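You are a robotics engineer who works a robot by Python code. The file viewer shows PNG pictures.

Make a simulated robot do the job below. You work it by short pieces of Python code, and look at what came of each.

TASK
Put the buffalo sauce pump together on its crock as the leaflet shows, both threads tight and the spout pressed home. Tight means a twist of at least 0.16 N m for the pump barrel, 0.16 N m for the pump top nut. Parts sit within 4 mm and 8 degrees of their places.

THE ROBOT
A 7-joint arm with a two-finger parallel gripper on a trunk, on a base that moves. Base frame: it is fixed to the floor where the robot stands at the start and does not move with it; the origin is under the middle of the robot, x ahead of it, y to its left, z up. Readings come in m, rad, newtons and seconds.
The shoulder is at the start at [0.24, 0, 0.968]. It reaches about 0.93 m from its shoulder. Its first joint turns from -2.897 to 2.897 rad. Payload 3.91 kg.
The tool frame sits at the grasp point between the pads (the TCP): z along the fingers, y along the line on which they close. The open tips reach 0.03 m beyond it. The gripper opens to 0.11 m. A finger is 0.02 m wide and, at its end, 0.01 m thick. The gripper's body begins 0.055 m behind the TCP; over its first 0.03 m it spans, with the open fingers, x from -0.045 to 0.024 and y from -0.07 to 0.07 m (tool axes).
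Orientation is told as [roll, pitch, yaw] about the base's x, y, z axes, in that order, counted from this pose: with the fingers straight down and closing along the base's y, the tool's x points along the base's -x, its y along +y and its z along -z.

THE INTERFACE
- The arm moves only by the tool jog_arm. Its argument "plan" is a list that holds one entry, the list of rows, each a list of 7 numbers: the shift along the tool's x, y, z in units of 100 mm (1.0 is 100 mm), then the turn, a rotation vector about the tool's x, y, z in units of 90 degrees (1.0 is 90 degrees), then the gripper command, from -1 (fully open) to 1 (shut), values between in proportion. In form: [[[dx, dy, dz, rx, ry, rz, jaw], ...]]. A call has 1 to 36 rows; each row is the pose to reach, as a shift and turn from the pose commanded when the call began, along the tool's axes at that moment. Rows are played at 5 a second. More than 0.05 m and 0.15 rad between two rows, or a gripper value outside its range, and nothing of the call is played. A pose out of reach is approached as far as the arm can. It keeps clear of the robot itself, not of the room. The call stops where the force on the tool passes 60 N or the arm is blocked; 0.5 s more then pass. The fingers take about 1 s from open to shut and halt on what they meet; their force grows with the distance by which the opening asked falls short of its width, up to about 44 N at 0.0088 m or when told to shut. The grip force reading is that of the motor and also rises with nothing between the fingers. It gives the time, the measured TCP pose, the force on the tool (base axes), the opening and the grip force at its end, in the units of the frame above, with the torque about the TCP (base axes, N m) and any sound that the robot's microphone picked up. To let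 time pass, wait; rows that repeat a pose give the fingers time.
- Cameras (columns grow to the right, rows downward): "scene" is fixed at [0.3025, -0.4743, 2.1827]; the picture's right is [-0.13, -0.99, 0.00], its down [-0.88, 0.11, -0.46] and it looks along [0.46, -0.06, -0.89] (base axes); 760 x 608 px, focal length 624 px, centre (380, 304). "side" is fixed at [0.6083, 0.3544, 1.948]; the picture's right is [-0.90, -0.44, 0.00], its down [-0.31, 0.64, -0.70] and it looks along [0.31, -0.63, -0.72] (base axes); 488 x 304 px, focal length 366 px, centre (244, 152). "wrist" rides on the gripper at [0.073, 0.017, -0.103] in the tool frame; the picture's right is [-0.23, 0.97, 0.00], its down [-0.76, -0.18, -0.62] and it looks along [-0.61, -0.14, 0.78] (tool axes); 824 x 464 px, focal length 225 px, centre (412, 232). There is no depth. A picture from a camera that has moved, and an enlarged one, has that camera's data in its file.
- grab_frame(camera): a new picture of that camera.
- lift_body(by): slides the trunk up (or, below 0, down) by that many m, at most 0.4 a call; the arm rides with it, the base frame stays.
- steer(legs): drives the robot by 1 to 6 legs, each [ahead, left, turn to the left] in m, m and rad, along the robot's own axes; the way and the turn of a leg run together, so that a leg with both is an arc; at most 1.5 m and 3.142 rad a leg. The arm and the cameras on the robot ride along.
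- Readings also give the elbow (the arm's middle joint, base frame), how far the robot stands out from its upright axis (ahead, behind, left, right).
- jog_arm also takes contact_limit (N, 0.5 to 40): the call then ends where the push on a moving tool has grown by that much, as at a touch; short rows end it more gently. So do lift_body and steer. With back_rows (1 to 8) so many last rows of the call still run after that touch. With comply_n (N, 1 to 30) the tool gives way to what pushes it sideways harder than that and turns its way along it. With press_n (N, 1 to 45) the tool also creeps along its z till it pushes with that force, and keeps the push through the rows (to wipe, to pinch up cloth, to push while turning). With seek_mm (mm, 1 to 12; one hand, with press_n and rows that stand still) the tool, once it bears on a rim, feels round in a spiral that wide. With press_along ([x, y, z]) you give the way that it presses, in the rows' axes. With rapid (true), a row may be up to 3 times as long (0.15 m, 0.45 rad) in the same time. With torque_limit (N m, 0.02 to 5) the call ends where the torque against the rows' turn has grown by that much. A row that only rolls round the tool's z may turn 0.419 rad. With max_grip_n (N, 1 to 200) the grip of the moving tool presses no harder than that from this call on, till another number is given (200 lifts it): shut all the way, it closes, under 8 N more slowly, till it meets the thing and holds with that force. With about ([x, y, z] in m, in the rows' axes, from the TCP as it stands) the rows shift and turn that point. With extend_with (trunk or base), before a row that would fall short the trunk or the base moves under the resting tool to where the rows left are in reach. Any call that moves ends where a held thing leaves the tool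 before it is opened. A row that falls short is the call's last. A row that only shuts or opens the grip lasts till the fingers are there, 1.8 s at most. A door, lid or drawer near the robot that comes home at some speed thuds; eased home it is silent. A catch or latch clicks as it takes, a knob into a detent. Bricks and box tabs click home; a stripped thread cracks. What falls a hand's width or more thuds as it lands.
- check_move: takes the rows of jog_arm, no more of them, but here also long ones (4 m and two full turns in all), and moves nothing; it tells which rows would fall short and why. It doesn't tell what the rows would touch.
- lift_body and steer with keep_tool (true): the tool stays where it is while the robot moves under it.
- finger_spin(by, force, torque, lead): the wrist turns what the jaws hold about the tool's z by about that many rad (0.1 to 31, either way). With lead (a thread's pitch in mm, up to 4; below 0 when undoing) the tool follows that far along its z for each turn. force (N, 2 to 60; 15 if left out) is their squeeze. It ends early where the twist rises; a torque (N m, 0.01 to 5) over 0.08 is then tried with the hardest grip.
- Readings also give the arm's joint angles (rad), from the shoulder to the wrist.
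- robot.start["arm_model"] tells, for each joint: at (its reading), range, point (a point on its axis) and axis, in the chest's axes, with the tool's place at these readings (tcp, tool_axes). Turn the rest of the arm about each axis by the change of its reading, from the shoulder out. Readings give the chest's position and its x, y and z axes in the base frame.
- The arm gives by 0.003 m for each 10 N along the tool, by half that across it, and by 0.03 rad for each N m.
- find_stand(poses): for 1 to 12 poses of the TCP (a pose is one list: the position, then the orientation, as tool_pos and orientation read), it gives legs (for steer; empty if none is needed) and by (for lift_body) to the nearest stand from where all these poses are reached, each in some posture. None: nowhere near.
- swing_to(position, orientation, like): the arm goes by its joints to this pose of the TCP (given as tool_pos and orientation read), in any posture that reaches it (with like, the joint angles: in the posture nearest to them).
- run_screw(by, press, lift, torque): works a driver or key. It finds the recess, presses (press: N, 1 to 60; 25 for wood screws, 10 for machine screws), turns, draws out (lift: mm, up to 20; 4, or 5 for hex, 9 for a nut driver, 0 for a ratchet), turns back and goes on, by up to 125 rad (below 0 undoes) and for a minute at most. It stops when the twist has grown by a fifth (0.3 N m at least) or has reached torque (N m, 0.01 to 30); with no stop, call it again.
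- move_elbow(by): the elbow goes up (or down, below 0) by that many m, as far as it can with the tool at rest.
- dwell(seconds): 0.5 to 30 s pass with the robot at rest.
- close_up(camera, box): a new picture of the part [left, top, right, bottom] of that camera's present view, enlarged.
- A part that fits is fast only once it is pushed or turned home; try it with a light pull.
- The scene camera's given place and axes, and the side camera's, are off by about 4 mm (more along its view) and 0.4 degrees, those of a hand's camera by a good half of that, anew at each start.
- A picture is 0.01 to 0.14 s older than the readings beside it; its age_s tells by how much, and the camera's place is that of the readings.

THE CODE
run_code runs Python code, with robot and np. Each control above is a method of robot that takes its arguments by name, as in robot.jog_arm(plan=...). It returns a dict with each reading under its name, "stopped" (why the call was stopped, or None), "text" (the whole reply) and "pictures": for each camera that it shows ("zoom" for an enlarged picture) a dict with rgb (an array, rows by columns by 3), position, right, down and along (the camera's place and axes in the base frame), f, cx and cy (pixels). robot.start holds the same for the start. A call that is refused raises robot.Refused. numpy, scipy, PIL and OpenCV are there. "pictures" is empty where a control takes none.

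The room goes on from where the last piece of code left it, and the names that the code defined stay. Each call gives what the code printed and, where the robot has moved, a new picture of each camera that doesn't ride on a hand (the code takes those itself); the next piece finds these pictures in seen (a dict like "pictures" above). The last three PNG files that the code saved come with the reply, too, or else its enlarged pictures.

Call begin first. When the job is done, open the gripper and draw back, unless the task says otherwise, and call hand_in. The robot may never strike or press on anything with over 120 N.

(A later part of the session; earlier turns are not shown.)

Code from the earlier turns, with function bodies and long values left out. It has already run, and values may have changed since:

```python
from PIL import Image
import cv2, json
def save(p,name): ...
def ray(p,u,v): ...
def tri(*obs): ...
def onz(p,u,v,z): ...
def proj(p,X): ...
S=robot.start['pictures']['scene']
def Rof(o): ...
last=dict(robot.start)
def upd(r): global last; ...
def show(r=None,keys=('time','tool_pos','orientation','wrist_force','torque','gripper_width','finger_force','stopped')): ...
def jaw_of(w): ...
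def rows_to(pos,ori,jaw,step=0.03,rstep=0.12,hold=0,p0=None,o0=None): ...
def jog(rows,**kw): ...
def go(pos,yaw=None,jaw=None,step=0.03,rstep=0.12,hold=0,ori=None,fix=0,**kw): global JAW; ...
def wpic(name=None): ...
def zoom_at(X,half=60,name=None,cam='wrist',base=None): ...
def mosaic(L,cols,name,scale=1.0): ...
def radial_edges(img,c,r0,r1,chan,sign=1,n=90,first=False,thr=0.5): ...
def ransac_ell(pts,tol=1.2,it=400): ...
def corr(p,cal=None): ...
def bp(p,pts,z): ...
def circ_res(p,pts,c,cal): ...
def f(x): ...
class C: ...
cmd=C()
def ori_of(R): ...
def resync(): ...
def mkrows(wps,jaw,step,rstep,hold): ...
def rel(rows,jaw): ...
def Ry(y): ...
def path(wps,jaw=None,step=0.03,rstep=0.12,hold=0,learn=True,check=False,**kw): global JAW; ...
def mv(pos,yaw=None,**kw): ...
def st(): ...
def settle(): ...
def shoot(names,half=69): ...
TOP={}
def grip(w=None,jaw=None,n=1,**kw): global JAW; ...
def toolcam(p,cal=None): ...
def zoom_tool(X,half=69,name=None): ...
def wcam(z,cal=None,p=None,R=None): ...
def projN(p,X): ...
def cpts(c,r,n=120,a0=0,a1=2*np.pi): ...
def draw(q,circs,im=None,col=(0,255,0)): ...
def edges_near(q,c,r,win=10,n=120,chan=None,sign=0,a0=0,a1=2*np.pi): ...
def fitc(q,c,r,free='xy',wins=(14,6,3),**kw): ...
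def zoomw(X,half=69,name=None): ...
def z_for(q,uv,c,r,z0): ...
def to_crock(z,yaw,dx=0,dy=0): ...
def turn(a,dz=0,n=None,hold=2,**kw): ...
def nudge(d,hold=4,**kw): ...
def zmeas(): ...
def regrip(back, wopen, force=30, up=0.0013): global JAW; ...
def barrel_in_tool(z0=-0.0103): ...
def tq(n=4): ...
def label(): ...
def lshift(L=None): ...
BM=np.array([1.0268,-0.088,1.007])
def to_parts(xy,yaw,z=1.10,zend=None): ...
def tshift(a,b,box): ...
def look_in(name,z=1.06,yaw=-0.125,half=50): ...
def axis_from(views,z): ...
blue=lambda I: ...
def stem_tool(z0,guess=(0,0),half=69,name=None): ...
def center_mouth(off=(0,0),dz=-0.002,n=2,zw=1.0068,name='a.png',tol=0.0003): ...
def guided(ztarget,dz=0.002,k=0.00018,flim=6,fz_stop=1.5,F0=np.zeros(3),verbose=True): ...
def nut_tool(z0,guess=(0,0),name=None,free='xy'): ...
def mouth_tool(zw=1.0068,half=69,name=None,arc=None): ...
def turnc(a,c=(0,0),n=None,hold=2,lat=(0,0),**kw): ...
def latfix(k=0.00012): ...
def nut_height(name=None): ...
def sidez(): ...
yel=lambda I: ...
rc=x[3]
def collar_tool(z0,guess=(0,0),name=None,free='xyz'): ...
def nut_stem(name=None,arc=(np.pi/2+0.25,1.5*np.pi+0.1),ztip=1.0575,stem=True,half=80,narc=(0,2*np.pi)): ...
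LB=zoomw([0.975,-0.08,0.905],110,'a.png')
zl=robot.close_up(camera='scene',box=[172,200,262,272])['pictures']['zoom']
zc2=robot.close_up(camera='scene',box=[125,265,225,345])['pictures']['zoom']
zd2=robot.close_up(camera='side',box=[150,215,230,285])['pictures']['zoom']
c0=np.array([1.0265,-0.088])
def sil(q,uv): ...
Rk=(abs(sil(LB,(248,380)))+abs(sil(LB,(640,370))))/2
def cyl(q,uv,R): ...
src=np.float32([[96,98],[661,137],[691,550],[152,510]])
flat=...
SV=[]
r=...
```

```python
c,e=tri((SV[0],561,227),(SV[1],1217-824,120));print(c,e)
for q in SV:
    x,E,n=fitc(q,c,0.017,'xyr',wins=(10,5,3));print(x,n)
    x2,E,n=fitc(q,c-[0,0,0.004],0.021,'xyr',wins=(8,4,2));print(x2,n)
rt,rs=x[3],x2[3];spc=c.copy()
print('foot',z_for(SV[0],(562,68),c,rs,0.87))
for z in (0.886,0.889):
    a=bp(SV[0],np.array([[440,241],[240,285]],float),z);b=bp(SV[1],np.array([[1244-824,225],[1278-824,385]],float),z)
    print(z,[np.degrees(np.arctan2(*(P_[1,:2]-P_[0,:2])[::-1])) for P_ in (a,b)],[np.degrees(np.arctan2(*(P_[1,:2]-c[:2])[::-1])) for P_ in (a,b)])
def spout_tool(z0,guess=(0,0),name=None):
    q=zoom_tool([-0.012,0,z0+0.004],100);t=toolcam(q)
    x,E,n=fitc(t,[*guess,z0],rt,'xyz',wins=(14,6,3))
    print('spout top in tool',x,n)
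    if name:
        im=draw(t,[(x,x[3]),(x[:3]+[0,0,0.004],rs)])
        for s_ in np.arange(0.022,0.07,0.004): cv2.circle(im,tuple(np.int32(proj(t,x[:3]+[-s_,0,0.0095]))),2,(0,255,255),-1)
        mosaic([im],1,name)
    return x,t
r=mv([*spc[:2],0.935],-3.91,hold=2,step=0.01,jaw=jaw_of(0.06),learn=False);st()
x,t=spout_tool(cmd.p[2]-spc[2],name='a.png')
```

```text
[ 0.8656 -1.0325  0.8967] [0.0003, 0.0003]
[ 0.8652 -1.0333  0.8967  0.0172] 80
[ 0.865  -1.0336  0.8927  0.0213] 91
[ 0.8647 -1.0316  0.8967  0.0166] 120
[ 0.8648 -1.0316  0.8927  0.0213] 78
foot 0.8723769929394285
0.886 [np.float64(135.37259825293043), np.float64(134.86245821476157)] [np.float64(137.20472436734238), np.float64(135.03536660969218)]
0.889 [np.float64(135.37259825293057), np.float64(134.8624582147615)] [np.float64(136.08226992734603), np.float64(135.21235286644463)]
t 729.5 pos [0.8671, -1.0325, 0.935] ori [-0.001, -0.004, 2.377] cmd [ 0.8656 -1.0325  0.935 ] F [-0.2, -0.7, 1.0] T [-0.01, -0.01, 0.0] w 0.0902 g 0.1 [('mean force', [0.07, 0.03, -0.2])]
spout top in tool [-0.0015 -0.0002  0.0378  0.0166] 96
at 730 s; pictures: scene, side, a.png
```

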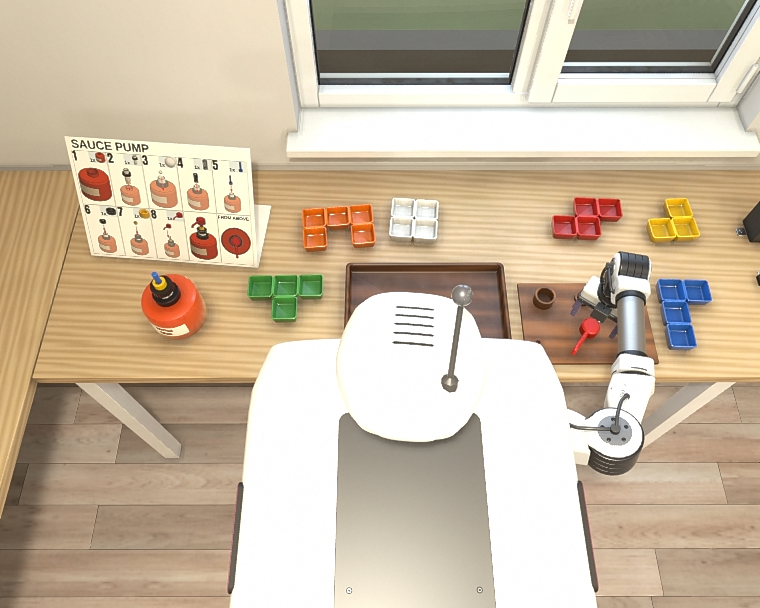

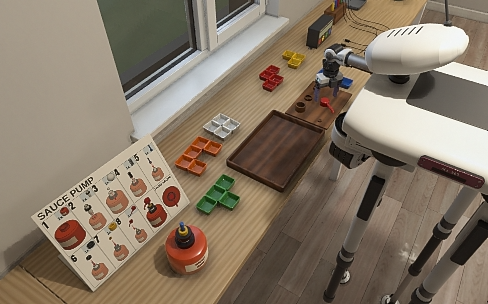

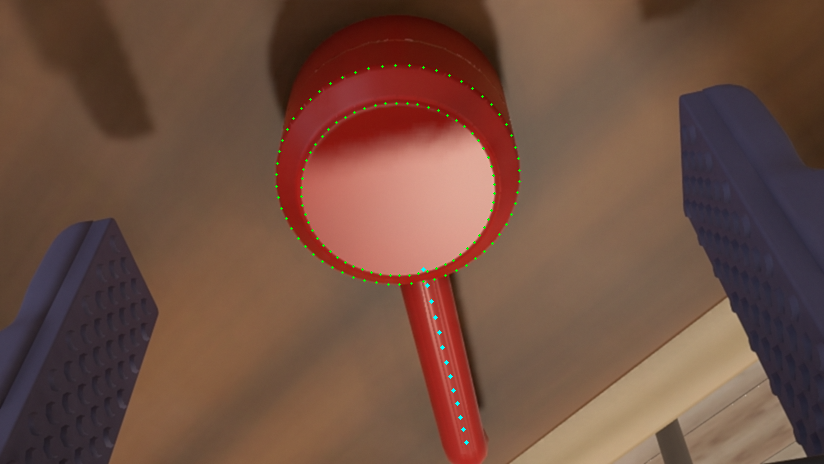

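```python
p=cmd.p+cmd.R@np.r_[x[:2],0]
grip(0.06,n=3)
r=mv([*p[:2],0.907],None,hold=3,step=0.004,learn=False,contact_limit=3);st()
x,t=spout_tool(0.010,name='a.png')
mv(cmd.p+cmd.R@np.r_[x[:2],0]+[0,0,-0.002],None,hold=3,learn=False,contact_limit=3,jaw=jaw_of(0.05));st()
x,t=spout_tool(0.008,name='a.png')
r=grip(jaw=1,n=4,max_grip_n=40);st()
r=mv([*cmd.p[:2],0.93],None,step=0.005,hold=3,learn=False);st()
xs,t=spout_tool(0.008,name='b.png')
```

```text
t 734.5 pos [0.8638, -1.0315, 0.9068] ori [0.003, -0.001, 2.373] cmd [ 0.8646 -1.0313  0.907 ] F [-0.3, -1.2, -0.1] T [0.01, -0.01, 0.0] w 0.06 g 0.1 [('mean force', [0.41, -0.14, 0.02])]
spout top in tool [ 0.0002 -0.0016  0.0093  0.0166] 83
t 736.1 pos [0.8675, -1.0315, 0.9045] ori [0.003, -0.001, 2.375] cmd [ 0.8659 -1.0303  0.905 ] F [0.3, -0.3, 0.4] T [0.0, -0.01, -0.01] w 0.0548 g 0.1 [('mean force', [0.07, -0.03, -0.42])]
spout top in tool [-0.0003  0.0007  0.0069  0.0166] 87
t 737.3 pos [0.8675, -1.0316, 0.9045] ori [0.003, -0.001, 2.375] cmd [ 0.8659 -1.0303  0.905 ] F [0.1, -1.0, 0.3] T [-0.02, 0.03, 0.01] w 0.041 g 43.9 [('mean force', [0.05, 0.03, -0.09])]
t 739.0 pos [0.8658, -1.03, 0.9288] ori [0.003, 0.001, 2.375] cmd [ 0.8659 -1.0303  0.93  ] F [0.3, 0.0, -0.7] T [0.02, 0.0, 0.0] w 0.041 g 43.6 [('mean force', [-0.21, -0.08, -0.08])]
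spout top in tool [-0.0005 -0.      0.007   0.0166] 85
at 739 s; pictures: scene, side, a.png, b.png
```

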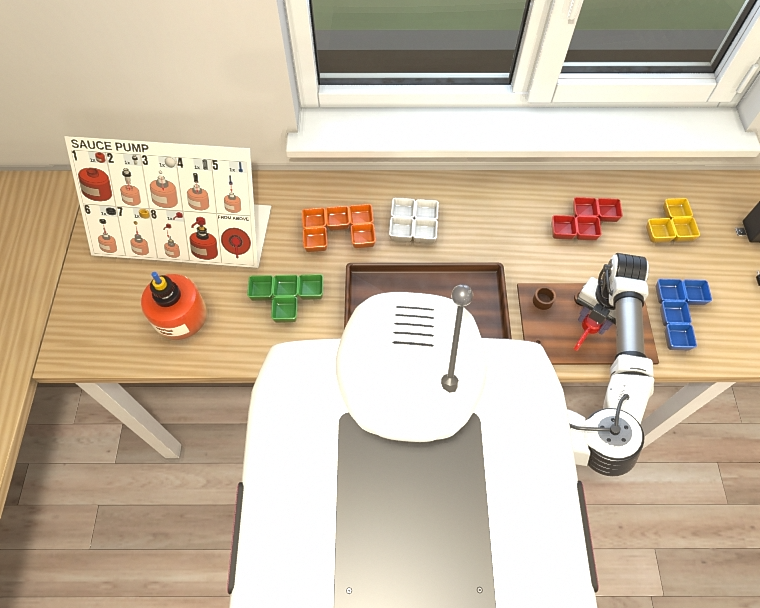

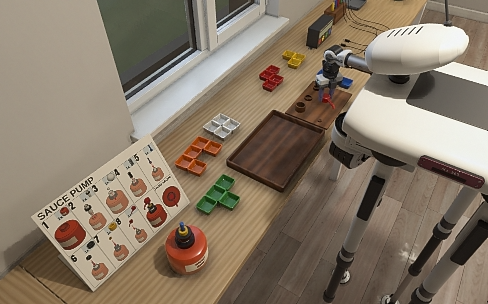

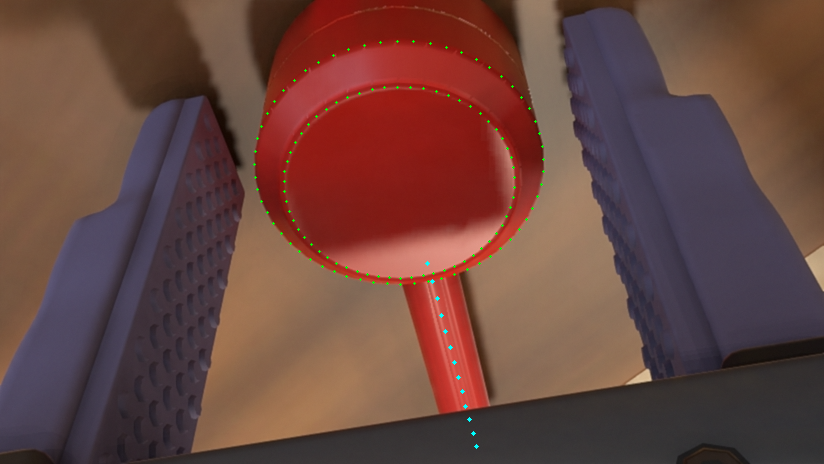

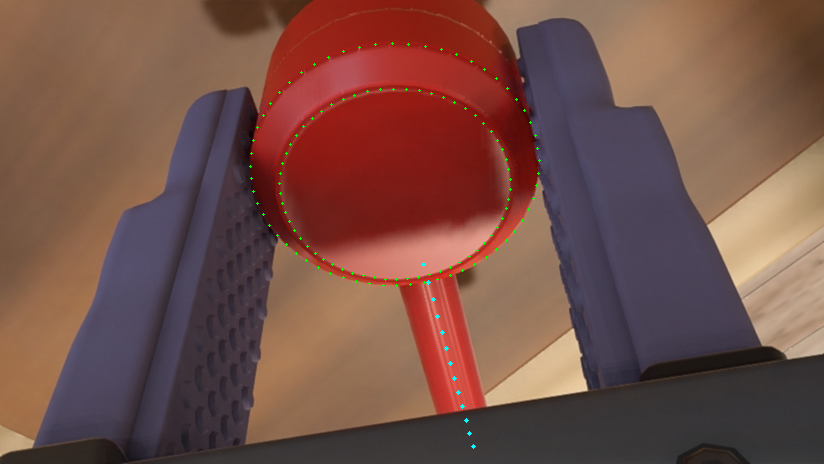

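```python
YS=-3.447
mv([0.90,-1.02,1.10],-3.8,step=0.02,check=True)
r=path([([0.95,-0.97,1.14],-3.8),([1.10,-0.7,1.14],-3.6),([1.10,-0.35,1.14],-3.5),([BM[0],BM[1],1.14],YS)],step=0.03,check=True,hold=3);st();print(r['joint angles'])
ims=[]
# stand 25 mm back so that the camera sees the stem's tip
p=np.r_[BM[:2],1.125]-Ry(YS)@np.array([0.025,0,0])
r=mv(p,YS,hold=3,step=0.01);st()
x=stem_tool(last['tool_pos'][2]-1.058,(0.025,0),name='a.png')
xc_=collar_tool(last['tool_pos'][2]-1.026,(0.025,0),name='b.png')
```

```text
every row is in reach
every row is in reach
t 749.6 pos [1.0262, -0.088, 1.1406] ori [0.001, -0.004, 2.834] cmd [ 1.0267 -0.088   1.1401] F [0.7, -0.8, -0.1] T [0.02, -0.01, 0.0] w 0.041 g 44.5 [('mean force', [-0.12, 0.09, -0.16])]
[-0.403, 2.035, -1.534, 1.152, -1.15, 1.784, 1.798]
t 750.9 pos [1.0023, -0.0827, 1.1255] ori [0.003, -0.001, 2.839] cmd [ 1.0028 -0.0809  1.1251] F [0.2, 0.0, -0.7] T [-0.04, -0.01, 0.04] w 0.041 g 43.9 [('mean force', [-0.23, -0.24, -0.14])]
stem in tool [ 0.0247 -0.001   0.0675  0.006 ] 120
collar in tool [ 0.0242 -0.0013  0.099   0.0134] 72
at 751 s; pictures: scene, side, a.png, b.png
```

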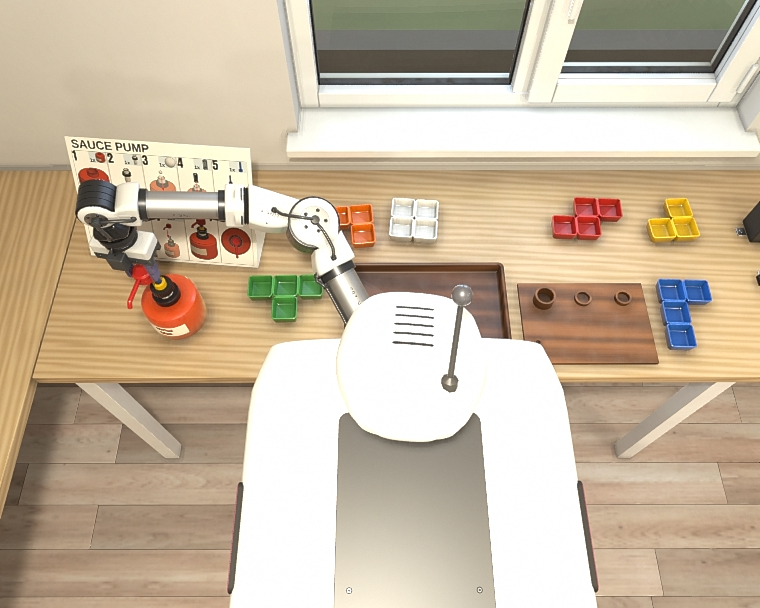

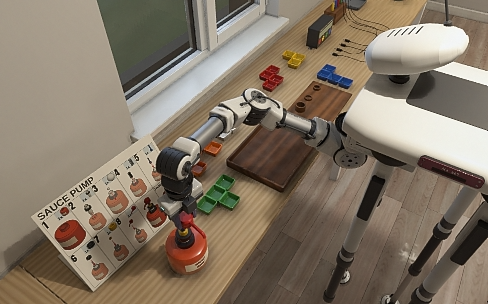

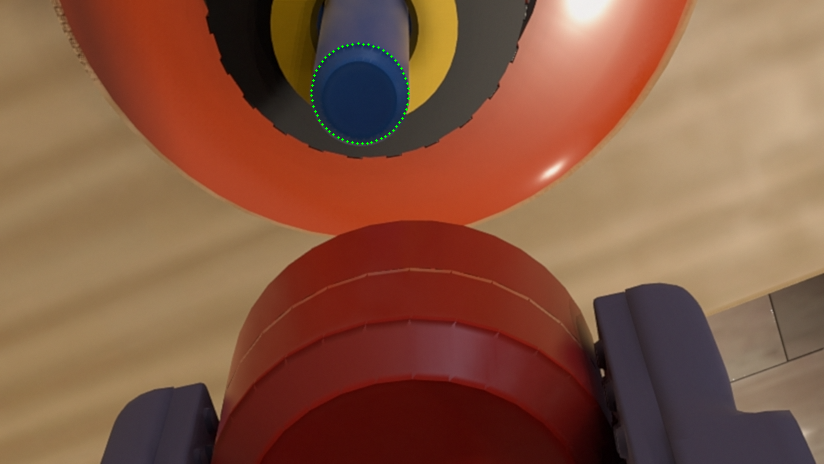

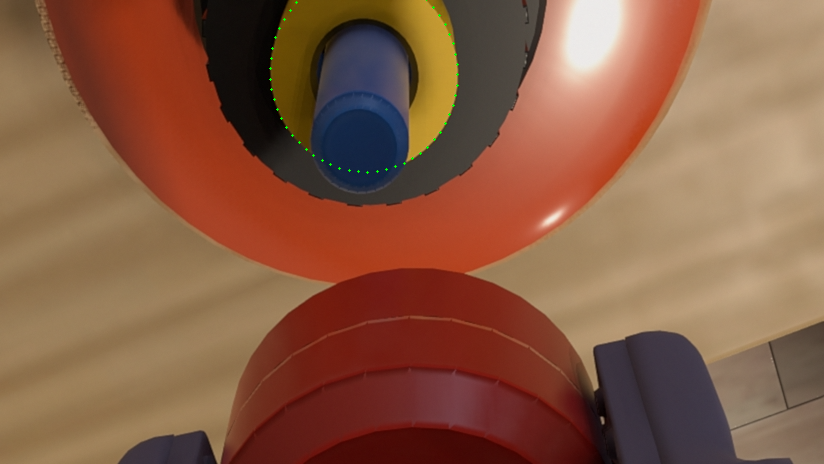

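```python
off=x[:2]-xc_[:2]; sc=np.array([-0.0004,0.0]);zcol=last['tool_pos'][2]-xc_[2]
p=cmd.p+cmd.R@np.r_[x[:2]-sc,0]
mv([*p[:2],1.122],None,hold=1,step=0.006,learn=False)
mv([*p[:2],1.112],None,hold=3,step=0.002,learn=False);st()
def collar_arc(arc=1.2,name='a.png'):
    z0=cmd.p[2]+0.0003-zcol
    q=zoom_tool([0,0,z0-0.01],60);t=toolcam(q)
    x,E,n=fitc(t,[0,0,z0],rc,'xy',wins=(16,6,3),sign=-1,chan=yel,a0=0.2-arc,a1=0.2+arc)
    print('collar',x,n);mosaic([draw(t,[(x,x[3])])],1,name);return x
for z in (1.106,1.100):
    x=collar_arc();e=x[:2]+off-sc;print('err',e)
    p=cmd.p+cmd.R@np.r_[e*0.7,0]
    mv([*p[:2],z],None,hold=3,step=0.002,learn=False);st()
x=collar_arc(1.0);e=x[:2]+off-sc;print('err',e)
s1=zoom_at(np.r_[BM[:2],1.06],24,cam='side');s2=zoom_at(np.r_[BM[:2],1.05],40,cam='scene')
mosaic([s2,cv2.resize(s1['rgb'],None,fx=2,fy=2)],2,'b.png')
```

```text
t 754.2 pos [1.0259, -0.0869, 1.1111] ori [0.001, -0.002, 2.839] cmd [ 1.0271 -0.0874  1.112 ] F [-0.2, -0.5, 0.0] T [0.01, 0.01, -0.03] w 0.041 g 43.8 [('mean force', [0.21, 0.29, -0.3])]
collar [-0.0015  0.0001  0.0858  0.0134] 66
err [-0.0007  0.0004]
t 755.7 pos [1.0256, -0.0873, 1.1064] ori [0.001, -0.002, 2.839] cmd [ 1.0265 -0.0876  1.106 ] F [-0.2, -0.1, 0.6] T [0.01, -0.02, 0.02] w 0.041 g 43.6 [('mean force', [0.02, -0.24, -0.52])]
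collar [-0.0011  0.0001  0.0798  0.0134] 68
err [-0.0003  0.0004]
t 757.2 pos [1.0247, -0.087, 1.0997] ori [0.001, -0.002, 2.839] cmd [ 1.0263 -0.0878  1.1   ] F [-0.3, 0.4, -0.2] T [0.02, 0.03, 0.02] w 0.041 g 43.8 [('mean force', [-0.01, -0.16, -0.12])]
collar [0.0028 0.0005 0.0738 0.0134] 26
err [0.0036 0.0008]
at 757 s; pictures: scene, side, a.png, b.png
```

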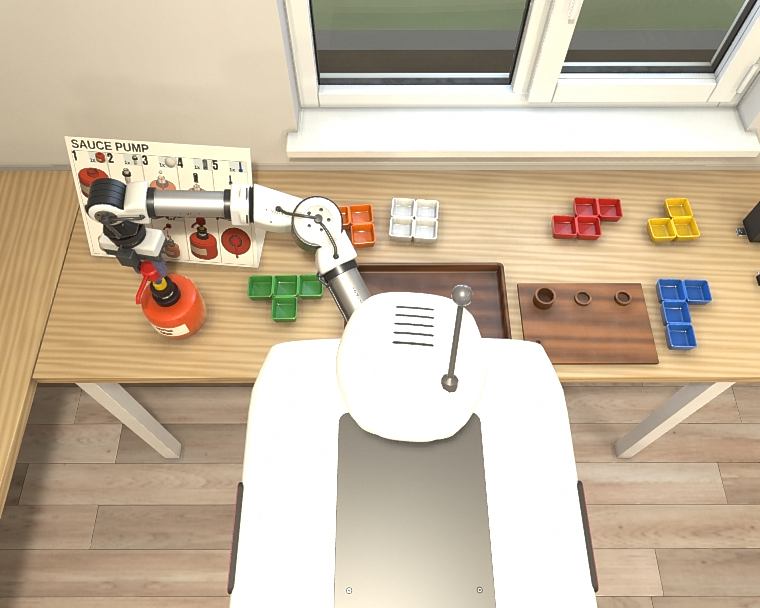

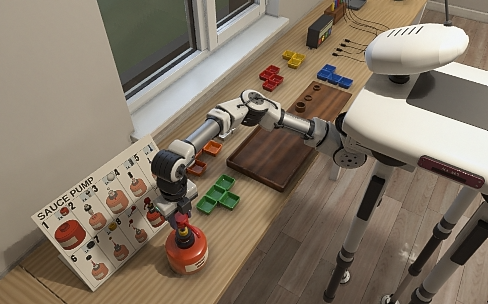

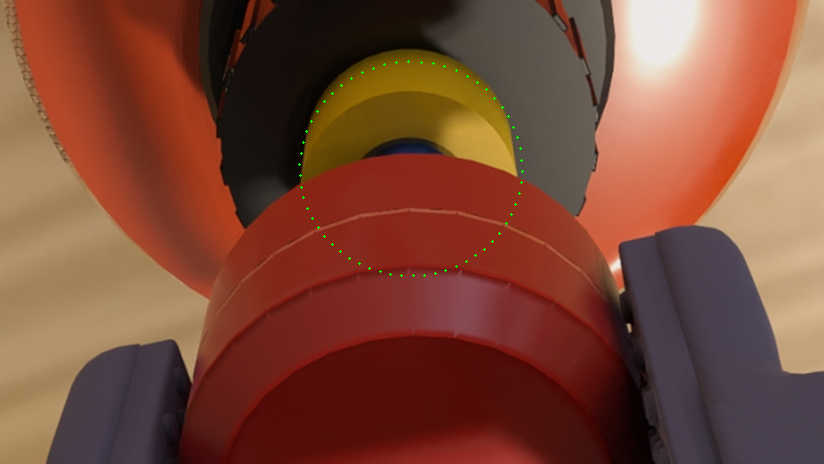

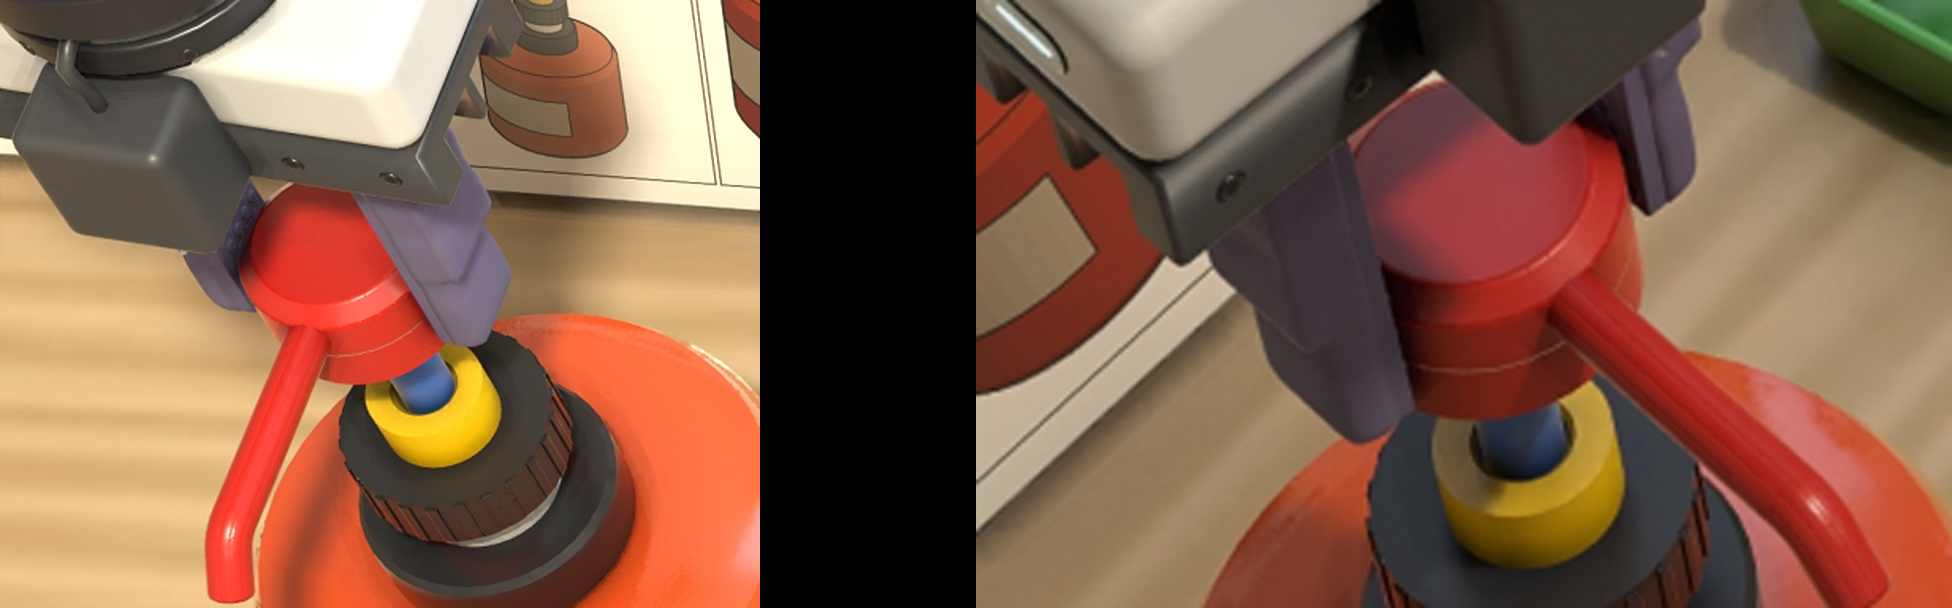

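```python
def collar_foot(arc=1.2,name='a.png'):
    z0=cmd.p[2]+0.0003-zcol+0.0138
    q=zoom_tool([0,0,z0-0.02],60);t=toolcam(q)
    x,E,n=fitc(t,[-0.0007,0,z0],rc,'xy',wins=(14,6,3),sign=-1,chan=yel,a0=0.2-arc,a1=0.2+arc)
    print('collar foot',x,n);mosaic([draw(t,[(x,x[3]),(x[:3]-[0,0,0.0138],x[3])])],1,name);return x
x=collar_foot();e=x[:2]+off-sc;print('err',e)
if np.linalg.norm(e)<0.0015:
    p=cmd.p+cmd.R@np.r_[e*0.6,0]
    r=mv([*p[:2],1.096],None,hold=4,step=0.001,learn=False,contact_limit=3);st()
    r=guided(1.080,dz=0.0015,flim=8,fz_stop=2.5,k=0.00012)
    collar_foot(name='b.png');xs2,t=spout_tool(0.007)
```

```text
collar foot [-0.0003 -0.0005  0.0876  0.0134] 120
err [ 0.0006 -0.0002]
t 759.2 pos [1.0275, -0.0881, 1.0951] ori [0.001, -0.002, 2.839] cmd [ 1.0266 -0.0878  1.096 ] F [-0.6, 0.5, -0.3] T [-0.01, 0.0, 0.04] w 0.041 g 44.0 [('mean force', [-0.01, -0.23, -0.08])]
[ 1.0266 -0.0878  1.0945] [1.027, -0.0878, 1.0933] [0.09, 0.03, -0.38] [-0.04, -0.04, 0.02] 
[ 1.0266 -0.0878  1.093 ] [1.0264, -0.0878, 1.0921] [0.13, 0.06, -0.28] [-0.02, 0.0, -0.01] 
[ 1.0266 -0.0878  1.0915] [1.026, -0.088, 1.0932] [0.03, -0.03, 0.01] [-0.02, -0.02, 0.01] 
[ 1.0266 -0.0878  1.09  ] [1.026, -0.0877, 1.0901] [-0.11, -0.21, -0.41] [0.0, -0.02, -0.01] 
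[ 1.0266 -0.0878  1.0885] [1.0267, -0.0881, 1.0888] [-0.02, -0.03, -0.32] [-0.02, 0.01, 0.0] 
[ 1.0266 -0.0878  1.087 ] [1.0271, -0.0884, 1.0864] [0.43, 0.02, -0.39] [-0.02, 0.01, 0.05] 
[ 1.0266 -0.0878  1.0855] [1.0259, -0.0879, 1.084] [0.25, 0.13, -0.24] [-0.01, -0.01, 0.0] 
[ 1.0266 -0.0878  1.084 ] [1.0262, -0.0879, 1.0832] [-0.31, 0.0, -0.17] [-0.02, 0.05, 0.01] 
[ 1.0266 -0.0878  1.0825] [1.0263, -0.0881, 1.0831] [-0.15, -0.1, 0.5] [0.04, 0.03, 0.03] 
[ 1.0266 -0.0878  1.081 ] [1.0259, -0.0883, 1.0832] [-0.43, -0.29, 4.62] [-0.03, -0.01, 0.03] snap
collar foot [-0.0003 -0.0002  0.0686  0.0134] 120
spout top in tool [0.0025 0.0006 0.0024 0.0166] 90
at 773 s; pictures: scene, side, a.png, b.png
```

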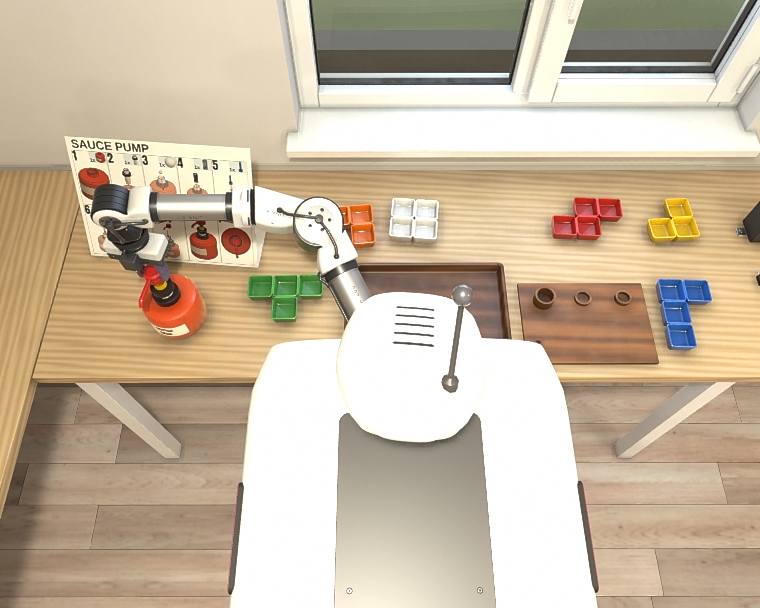

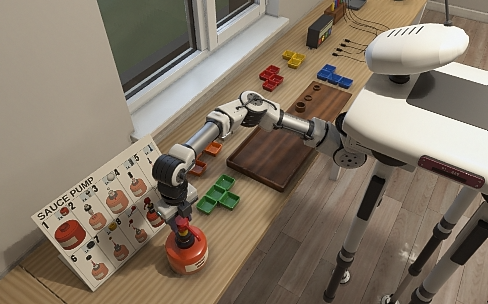

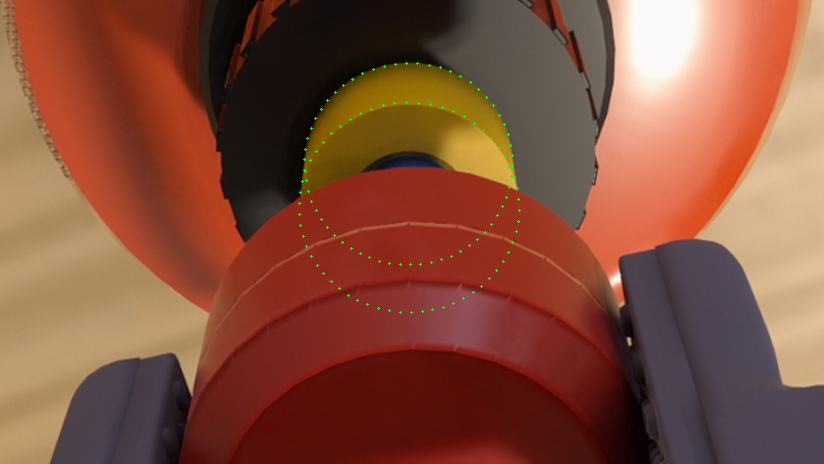

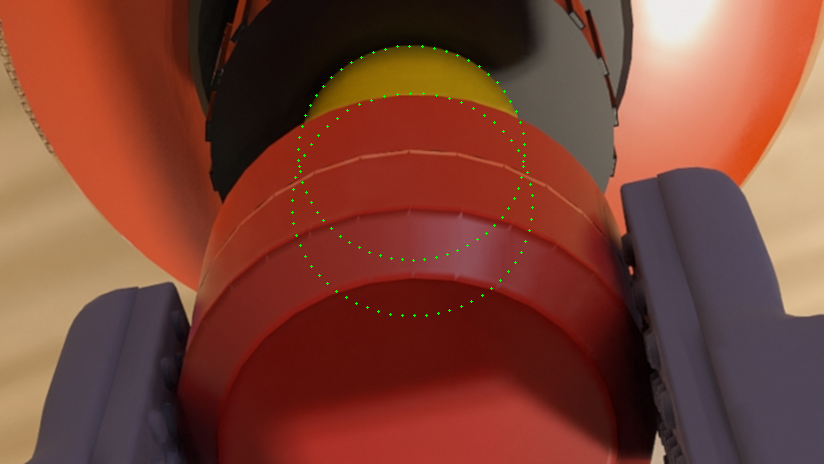

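```python
def gap(name=None):
    z0=0.0700
    q=zoom_tool([0,0,0.045],70);t=toolcam(q)
    x,E,n=fitc(t,[-0.0003,-0.0002,z0],rc,'yz',wins=(14,6,3),sign=-1,chan=yel,a0=-0.8,a1=1.2)
    if name: mosaic([draw(t,[(x,x[3])])],1,name)
    return x[2],n
print(gap())
for i in range(4):
    r=mv(cmd.p+[0,0,-0.0012],None,hold=4,learn=False);print(r['tool_pos'],r['mean force'],r.get('heard',''),gap('a.png'))
    if r['mean force'][2]>15:break
```

```text
(np.float64(0.06866283813918996), np.int64(120))
[1.0269, -0.0882, 1.0828] [-0.56, -0.02, 6.61]  (np.float64(0.06884135883246291), np.int64(120))
[1.027, -0.0882, 1.0828] [0.51, 0.09, 8.01]  (np.float64(0.06881952307407191), np.int64(120))
[1.0265, -0.0883, 1.0828] [0.83, 0.18, 11.95]  (np.float64(0.06952257262428042), np.int64(120))
[1.0268, -0.088, 1.0828] [0.43, -0.24, 13.9]  (np.float64(0.06917266519208941), np.int64(120))
at 778 s; pictures: scene, side, a.png
```

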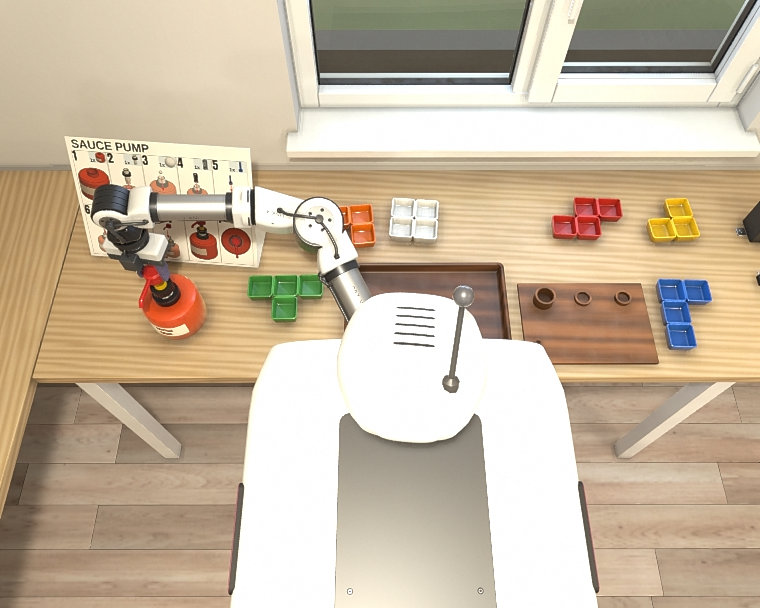

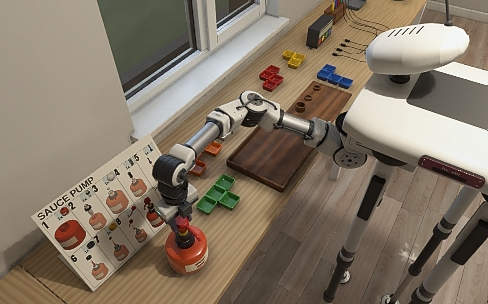

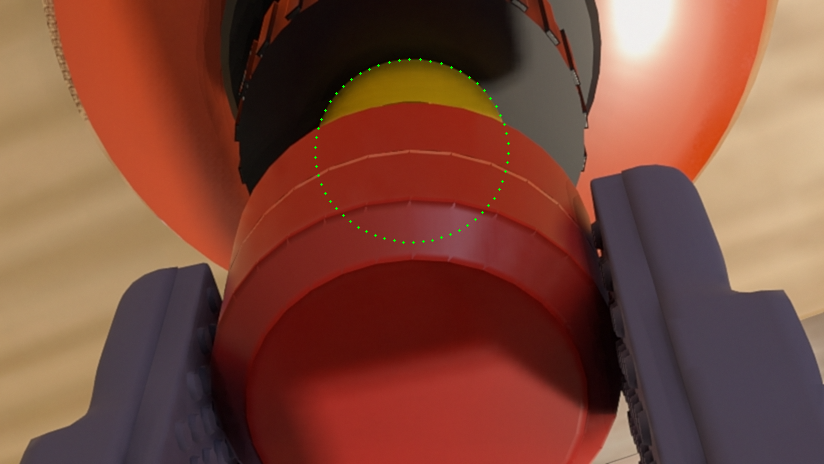

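```python
for z in (1.080,1.082,1.0835,1.085):
    r=mv([*cmd.p[:2],z],None,hold=4,learn=False);print(z,r['tool_pos'],r['mean force'],r.get('heard',''),gap())
    if r['mean force'][2]<-2:break
for z in (1.083,1.0815,1.080):
    r=mv([*cmd.p[:2],z],None,hold=4,learn=False);print(z,r['tool_pos'],r['mean force'],r.get('heard',''),gap('a.png'))
    if r['mean force'][2]>3:break
```

```text
1.08 [1.0269, -0.0869, 1.0826] [-0.02, -0.95, 6.33]  (np.float64(0.06962956879830863), np.int64(120))
1.082 [1.0271, -0.0868, 1.0827] [0.08, -0.47, 2.86]  (np.float64(0.06944598720121085), np.int64(120))
1.0835 [1.0271, -0.0869, 1.0827] [0.11, 0.0, 0.22]  (np.float64(0.06960800173289612), np.int64(120))
1.085 [1.0272, -0.0878, 1.0827] [0.29, -0.72, -0.79]  (np.float64(0.07014411627763552), np.int64(120))
1.083 [1.026, -0.0884, 1.0822] [-0.18, -0.27, 0.46]  (np.float64(0.06922067273028125), np.int64(120))
1.0815 [1.0258, -0.0885, 1.0821] [0.31, 0.39, 4.21]  (np.float64(0.06939854988694415), np.int64(120))
at 784 s; pictures: scene, side, a.png
```

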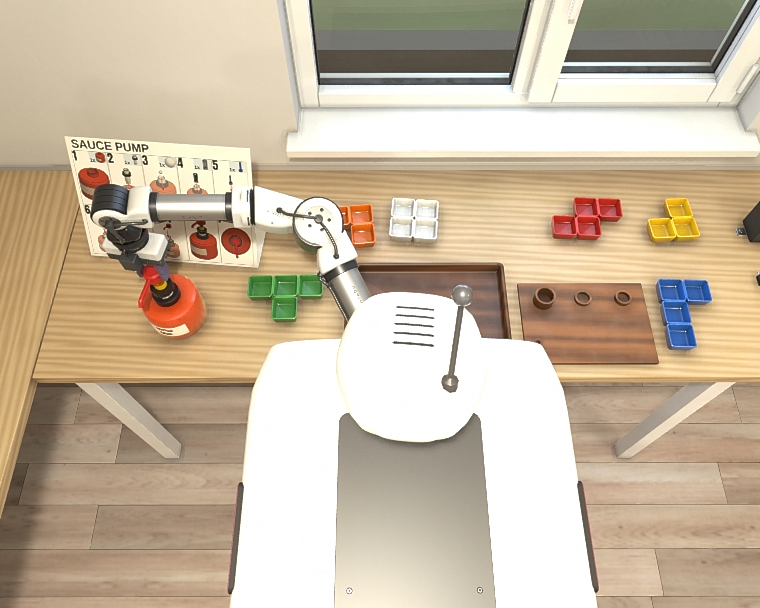

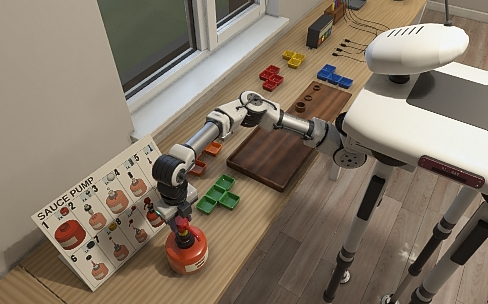

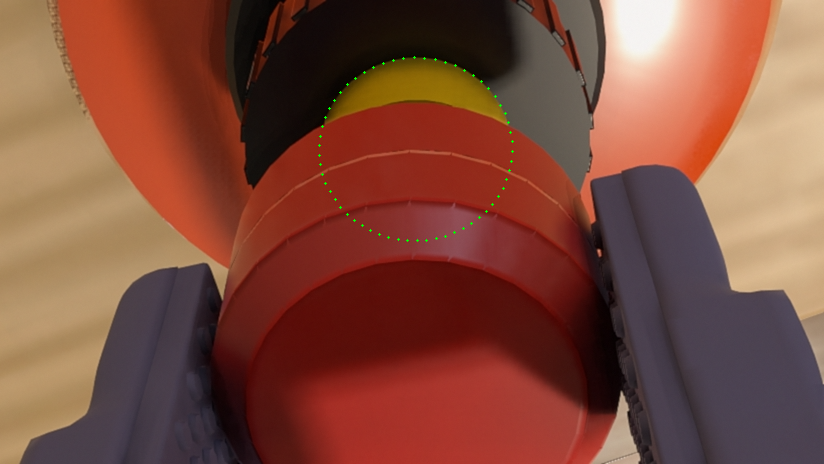

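```python
mv([*cmd.p[:2],1.0825],None,hold=3,learn=False);st()
grip(0.062,n=5);st()
mv([*cmd.p[:2],1.14],None,step=0.008,hold=2);st()
FV=[]
for yw in (YS,-1.9):
    mv([*BM[:2],1.14],yw,hold=4,jaw=-1);st()
    FV.append(zoomw([1.0,-0.08,1.05],110))
    x,t=spout_tool(last['tool_pos'][2]-1.075);print('top z',last['tool_pos'][2]-x[2])
mosaic(FV,2,'a.png')
s1=zoom_at(np.r_[BM[:2],1.0],45,cam='side');s2=zoom_at(np.r_[BM[:2],0.99],60,cam='scene')
mosaic([s2,cv2.resize(s1['rgb'],None,fx=2,fy=2)],2,'b.png')
```

```text
t 785.2 pos [1.0258, -0.0885, 1.0821] ori [0.001, -0.003, 2.84] cmd [ 1.0266 -0.0878  1.0825] F [-0.3, 0.0, 2.4] T [-0.03, -0.03, 0.01] w 0.041 g 44.2 [('mean force', [0.37, -0.03, 2.56])]
t 786.8 pos [1.0268, -0.0864, 1.0813] ori [0.001, -0.003, 2.84] cmd [ 1.0266 -0.0878  1.0825] F [-0.1, -0.3, -0.5] T [0.0, 0.04, -0.02] w 0.0619 g 0.1 [('mean force', [-0.06, -0.01, 0.42])]
t 788.9 pos [1.0259, -0.0874, 1.14] ori [0.002, 0.0, 2.843] cmd [ 1.0265 -0.0877  1.14  ] F [0.7, 0.1, 0.0] T [-0.04, 0.0, 0.01] w 0.0619 g 0.0 [('mean force', [0.38, -0.26, 0.53])]
t 790.0 pos [1.026, -0.0878, 1.1393] ori [0.001, -0.002, 2.831] cmd [ 1.0267 -0.088   1.1399] F [-0.4, 0.1, 0.4] T [-0.01, -0.02, 0.0] w 0.11 g 0.0 [('mean force', [0.29, 0.0, -0.28])]
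spout top in tool [ 0.0003 -0.      0.0636  0.0166] 115
top z 1.0757084101609393
t 793.5 pos [1.0253, -0.0882, 1.1389] ori [0.002, -0.002, -1.898] cmd [ 1.0265 -0.088   1.1398] F [-0.4, 0.7, 0.2] T [0.0, 0.02, 0.02] w 0.11 g 0.1 [('mean force', [-0.07, -0.12, 0.1])]
spout top in tool [0.0009 0.0004 0.064  0.0166] 119
top z 1.0749468652574181
at 794 s; pictures: scene, side, a.png, b.png
```

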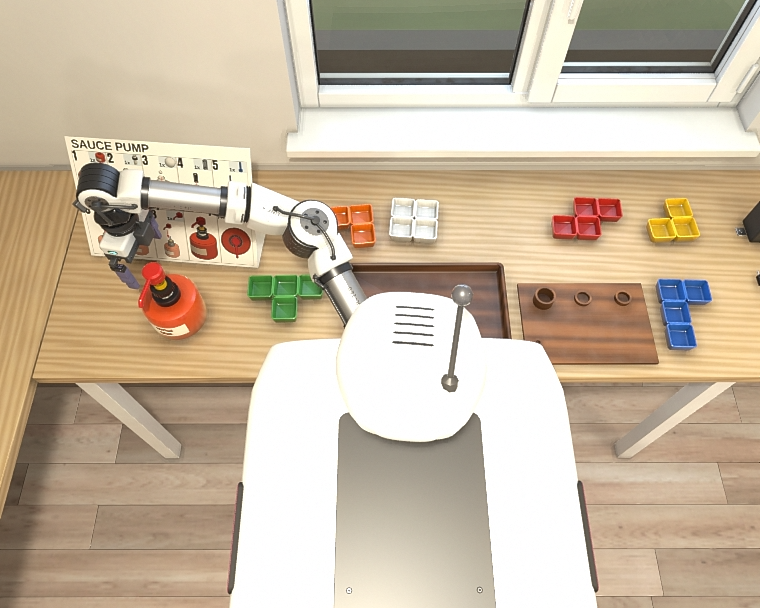

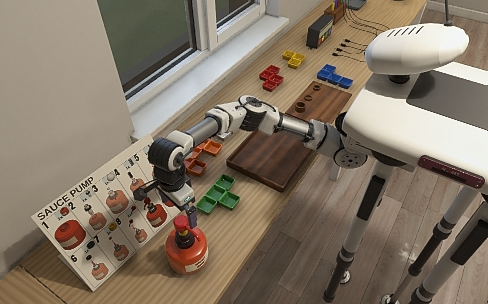

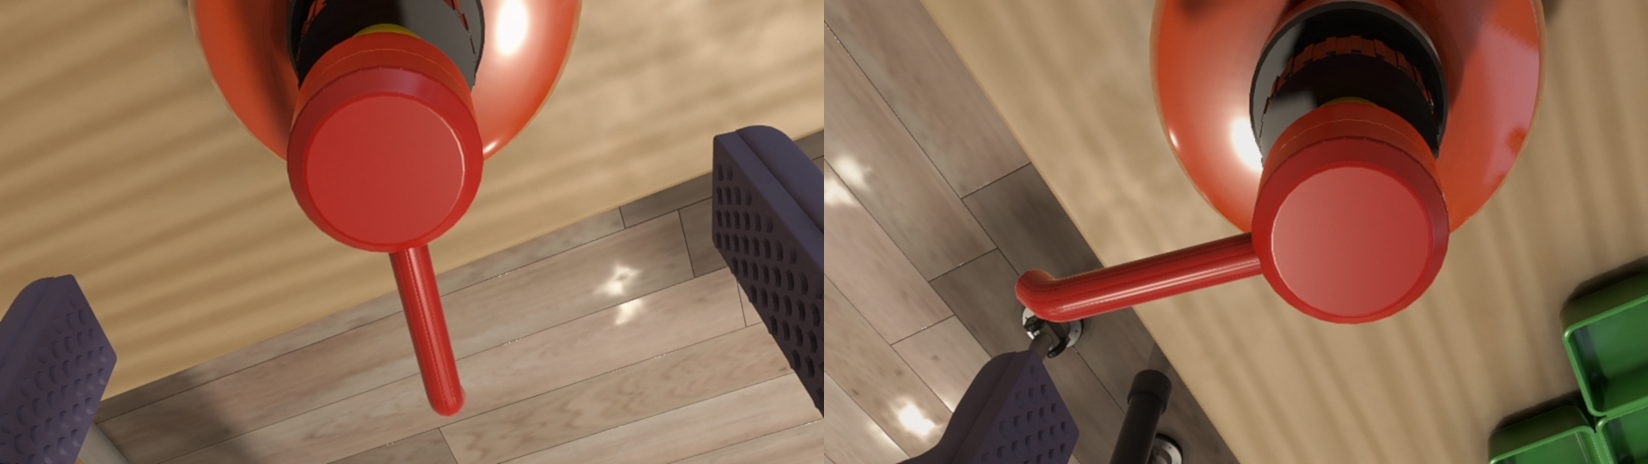

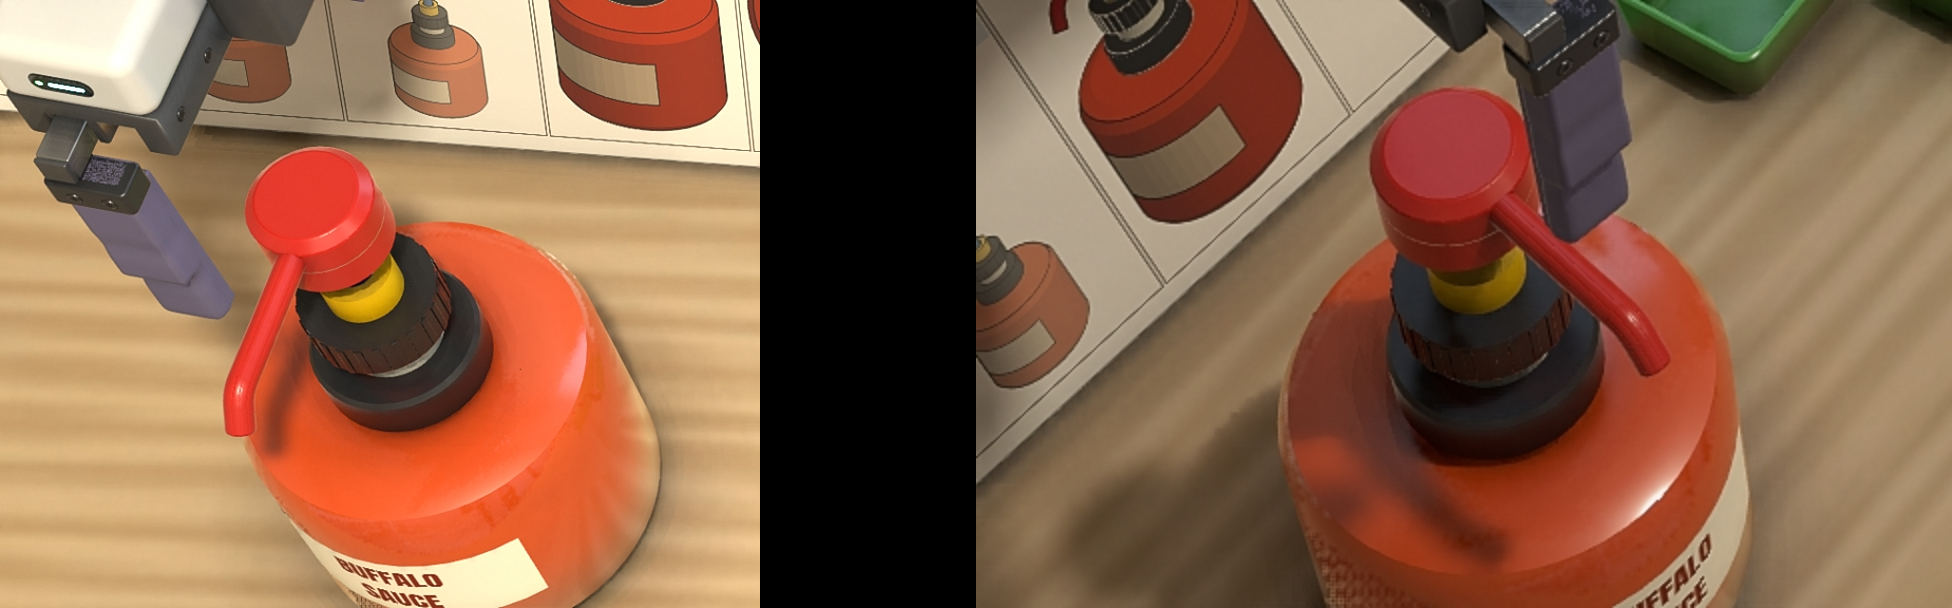

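```python
a=bp(FV[0],np.array([[409,258],[444,390]],float),1.066);b=bp(FV[1],np.array([[1245-824,256],[1075-824,298]],float),1.066)
print('spout bearing',[np.degrees(np.arctan2(*(P_[1,:2]-P_[0,:2])[::-1])) for P_ in (a,b)],'label 161.7')
mv([*BM[:2],1.19],-1.5,step=0.02,check=True)
r=mv([0.98,-0.36,1.23],-0.9,step=0.025,hold=3,check=True);st()
upd(robot.dwell(seconds=3));print(lshift())
s1=zoom_at(np.r_[BM[:2],0.97],55,cam='side');s2=zoom_at(np.r_[BM[:2],0.97],65,cam='scene')
mosaic([s2,cv2.resize(s1['rgb'],None,fx=2,fy=2)],2,'b.png')
now=robot.grab_frame(camera='scene')['pictures']['scene']
mosaic([S['rgb'][120:400],now['rgb'][120:400]],1,'a.png',1.6)
```

```text
spout bearing [np.float64(163.44269988867785), np.float64(162.4729961044702)] label 161.7
every row is in reach
every row is in reach
t 797.8 pos [0.9794, -0.3593, 1.2276] ori [0.003, -0.001, -0.902] cmd [ 0.9799 -0.3599  1.2296] F [0.1, -0.4, -1.0] T [0.02, 0.0, -0.03] w 0.11 g 0.0 [('mean force', [-0.11, -0.65, -0.09])]
(-1, 2, 0.98)
at 801 s; pictures: scene, side, b.png, a.png
```

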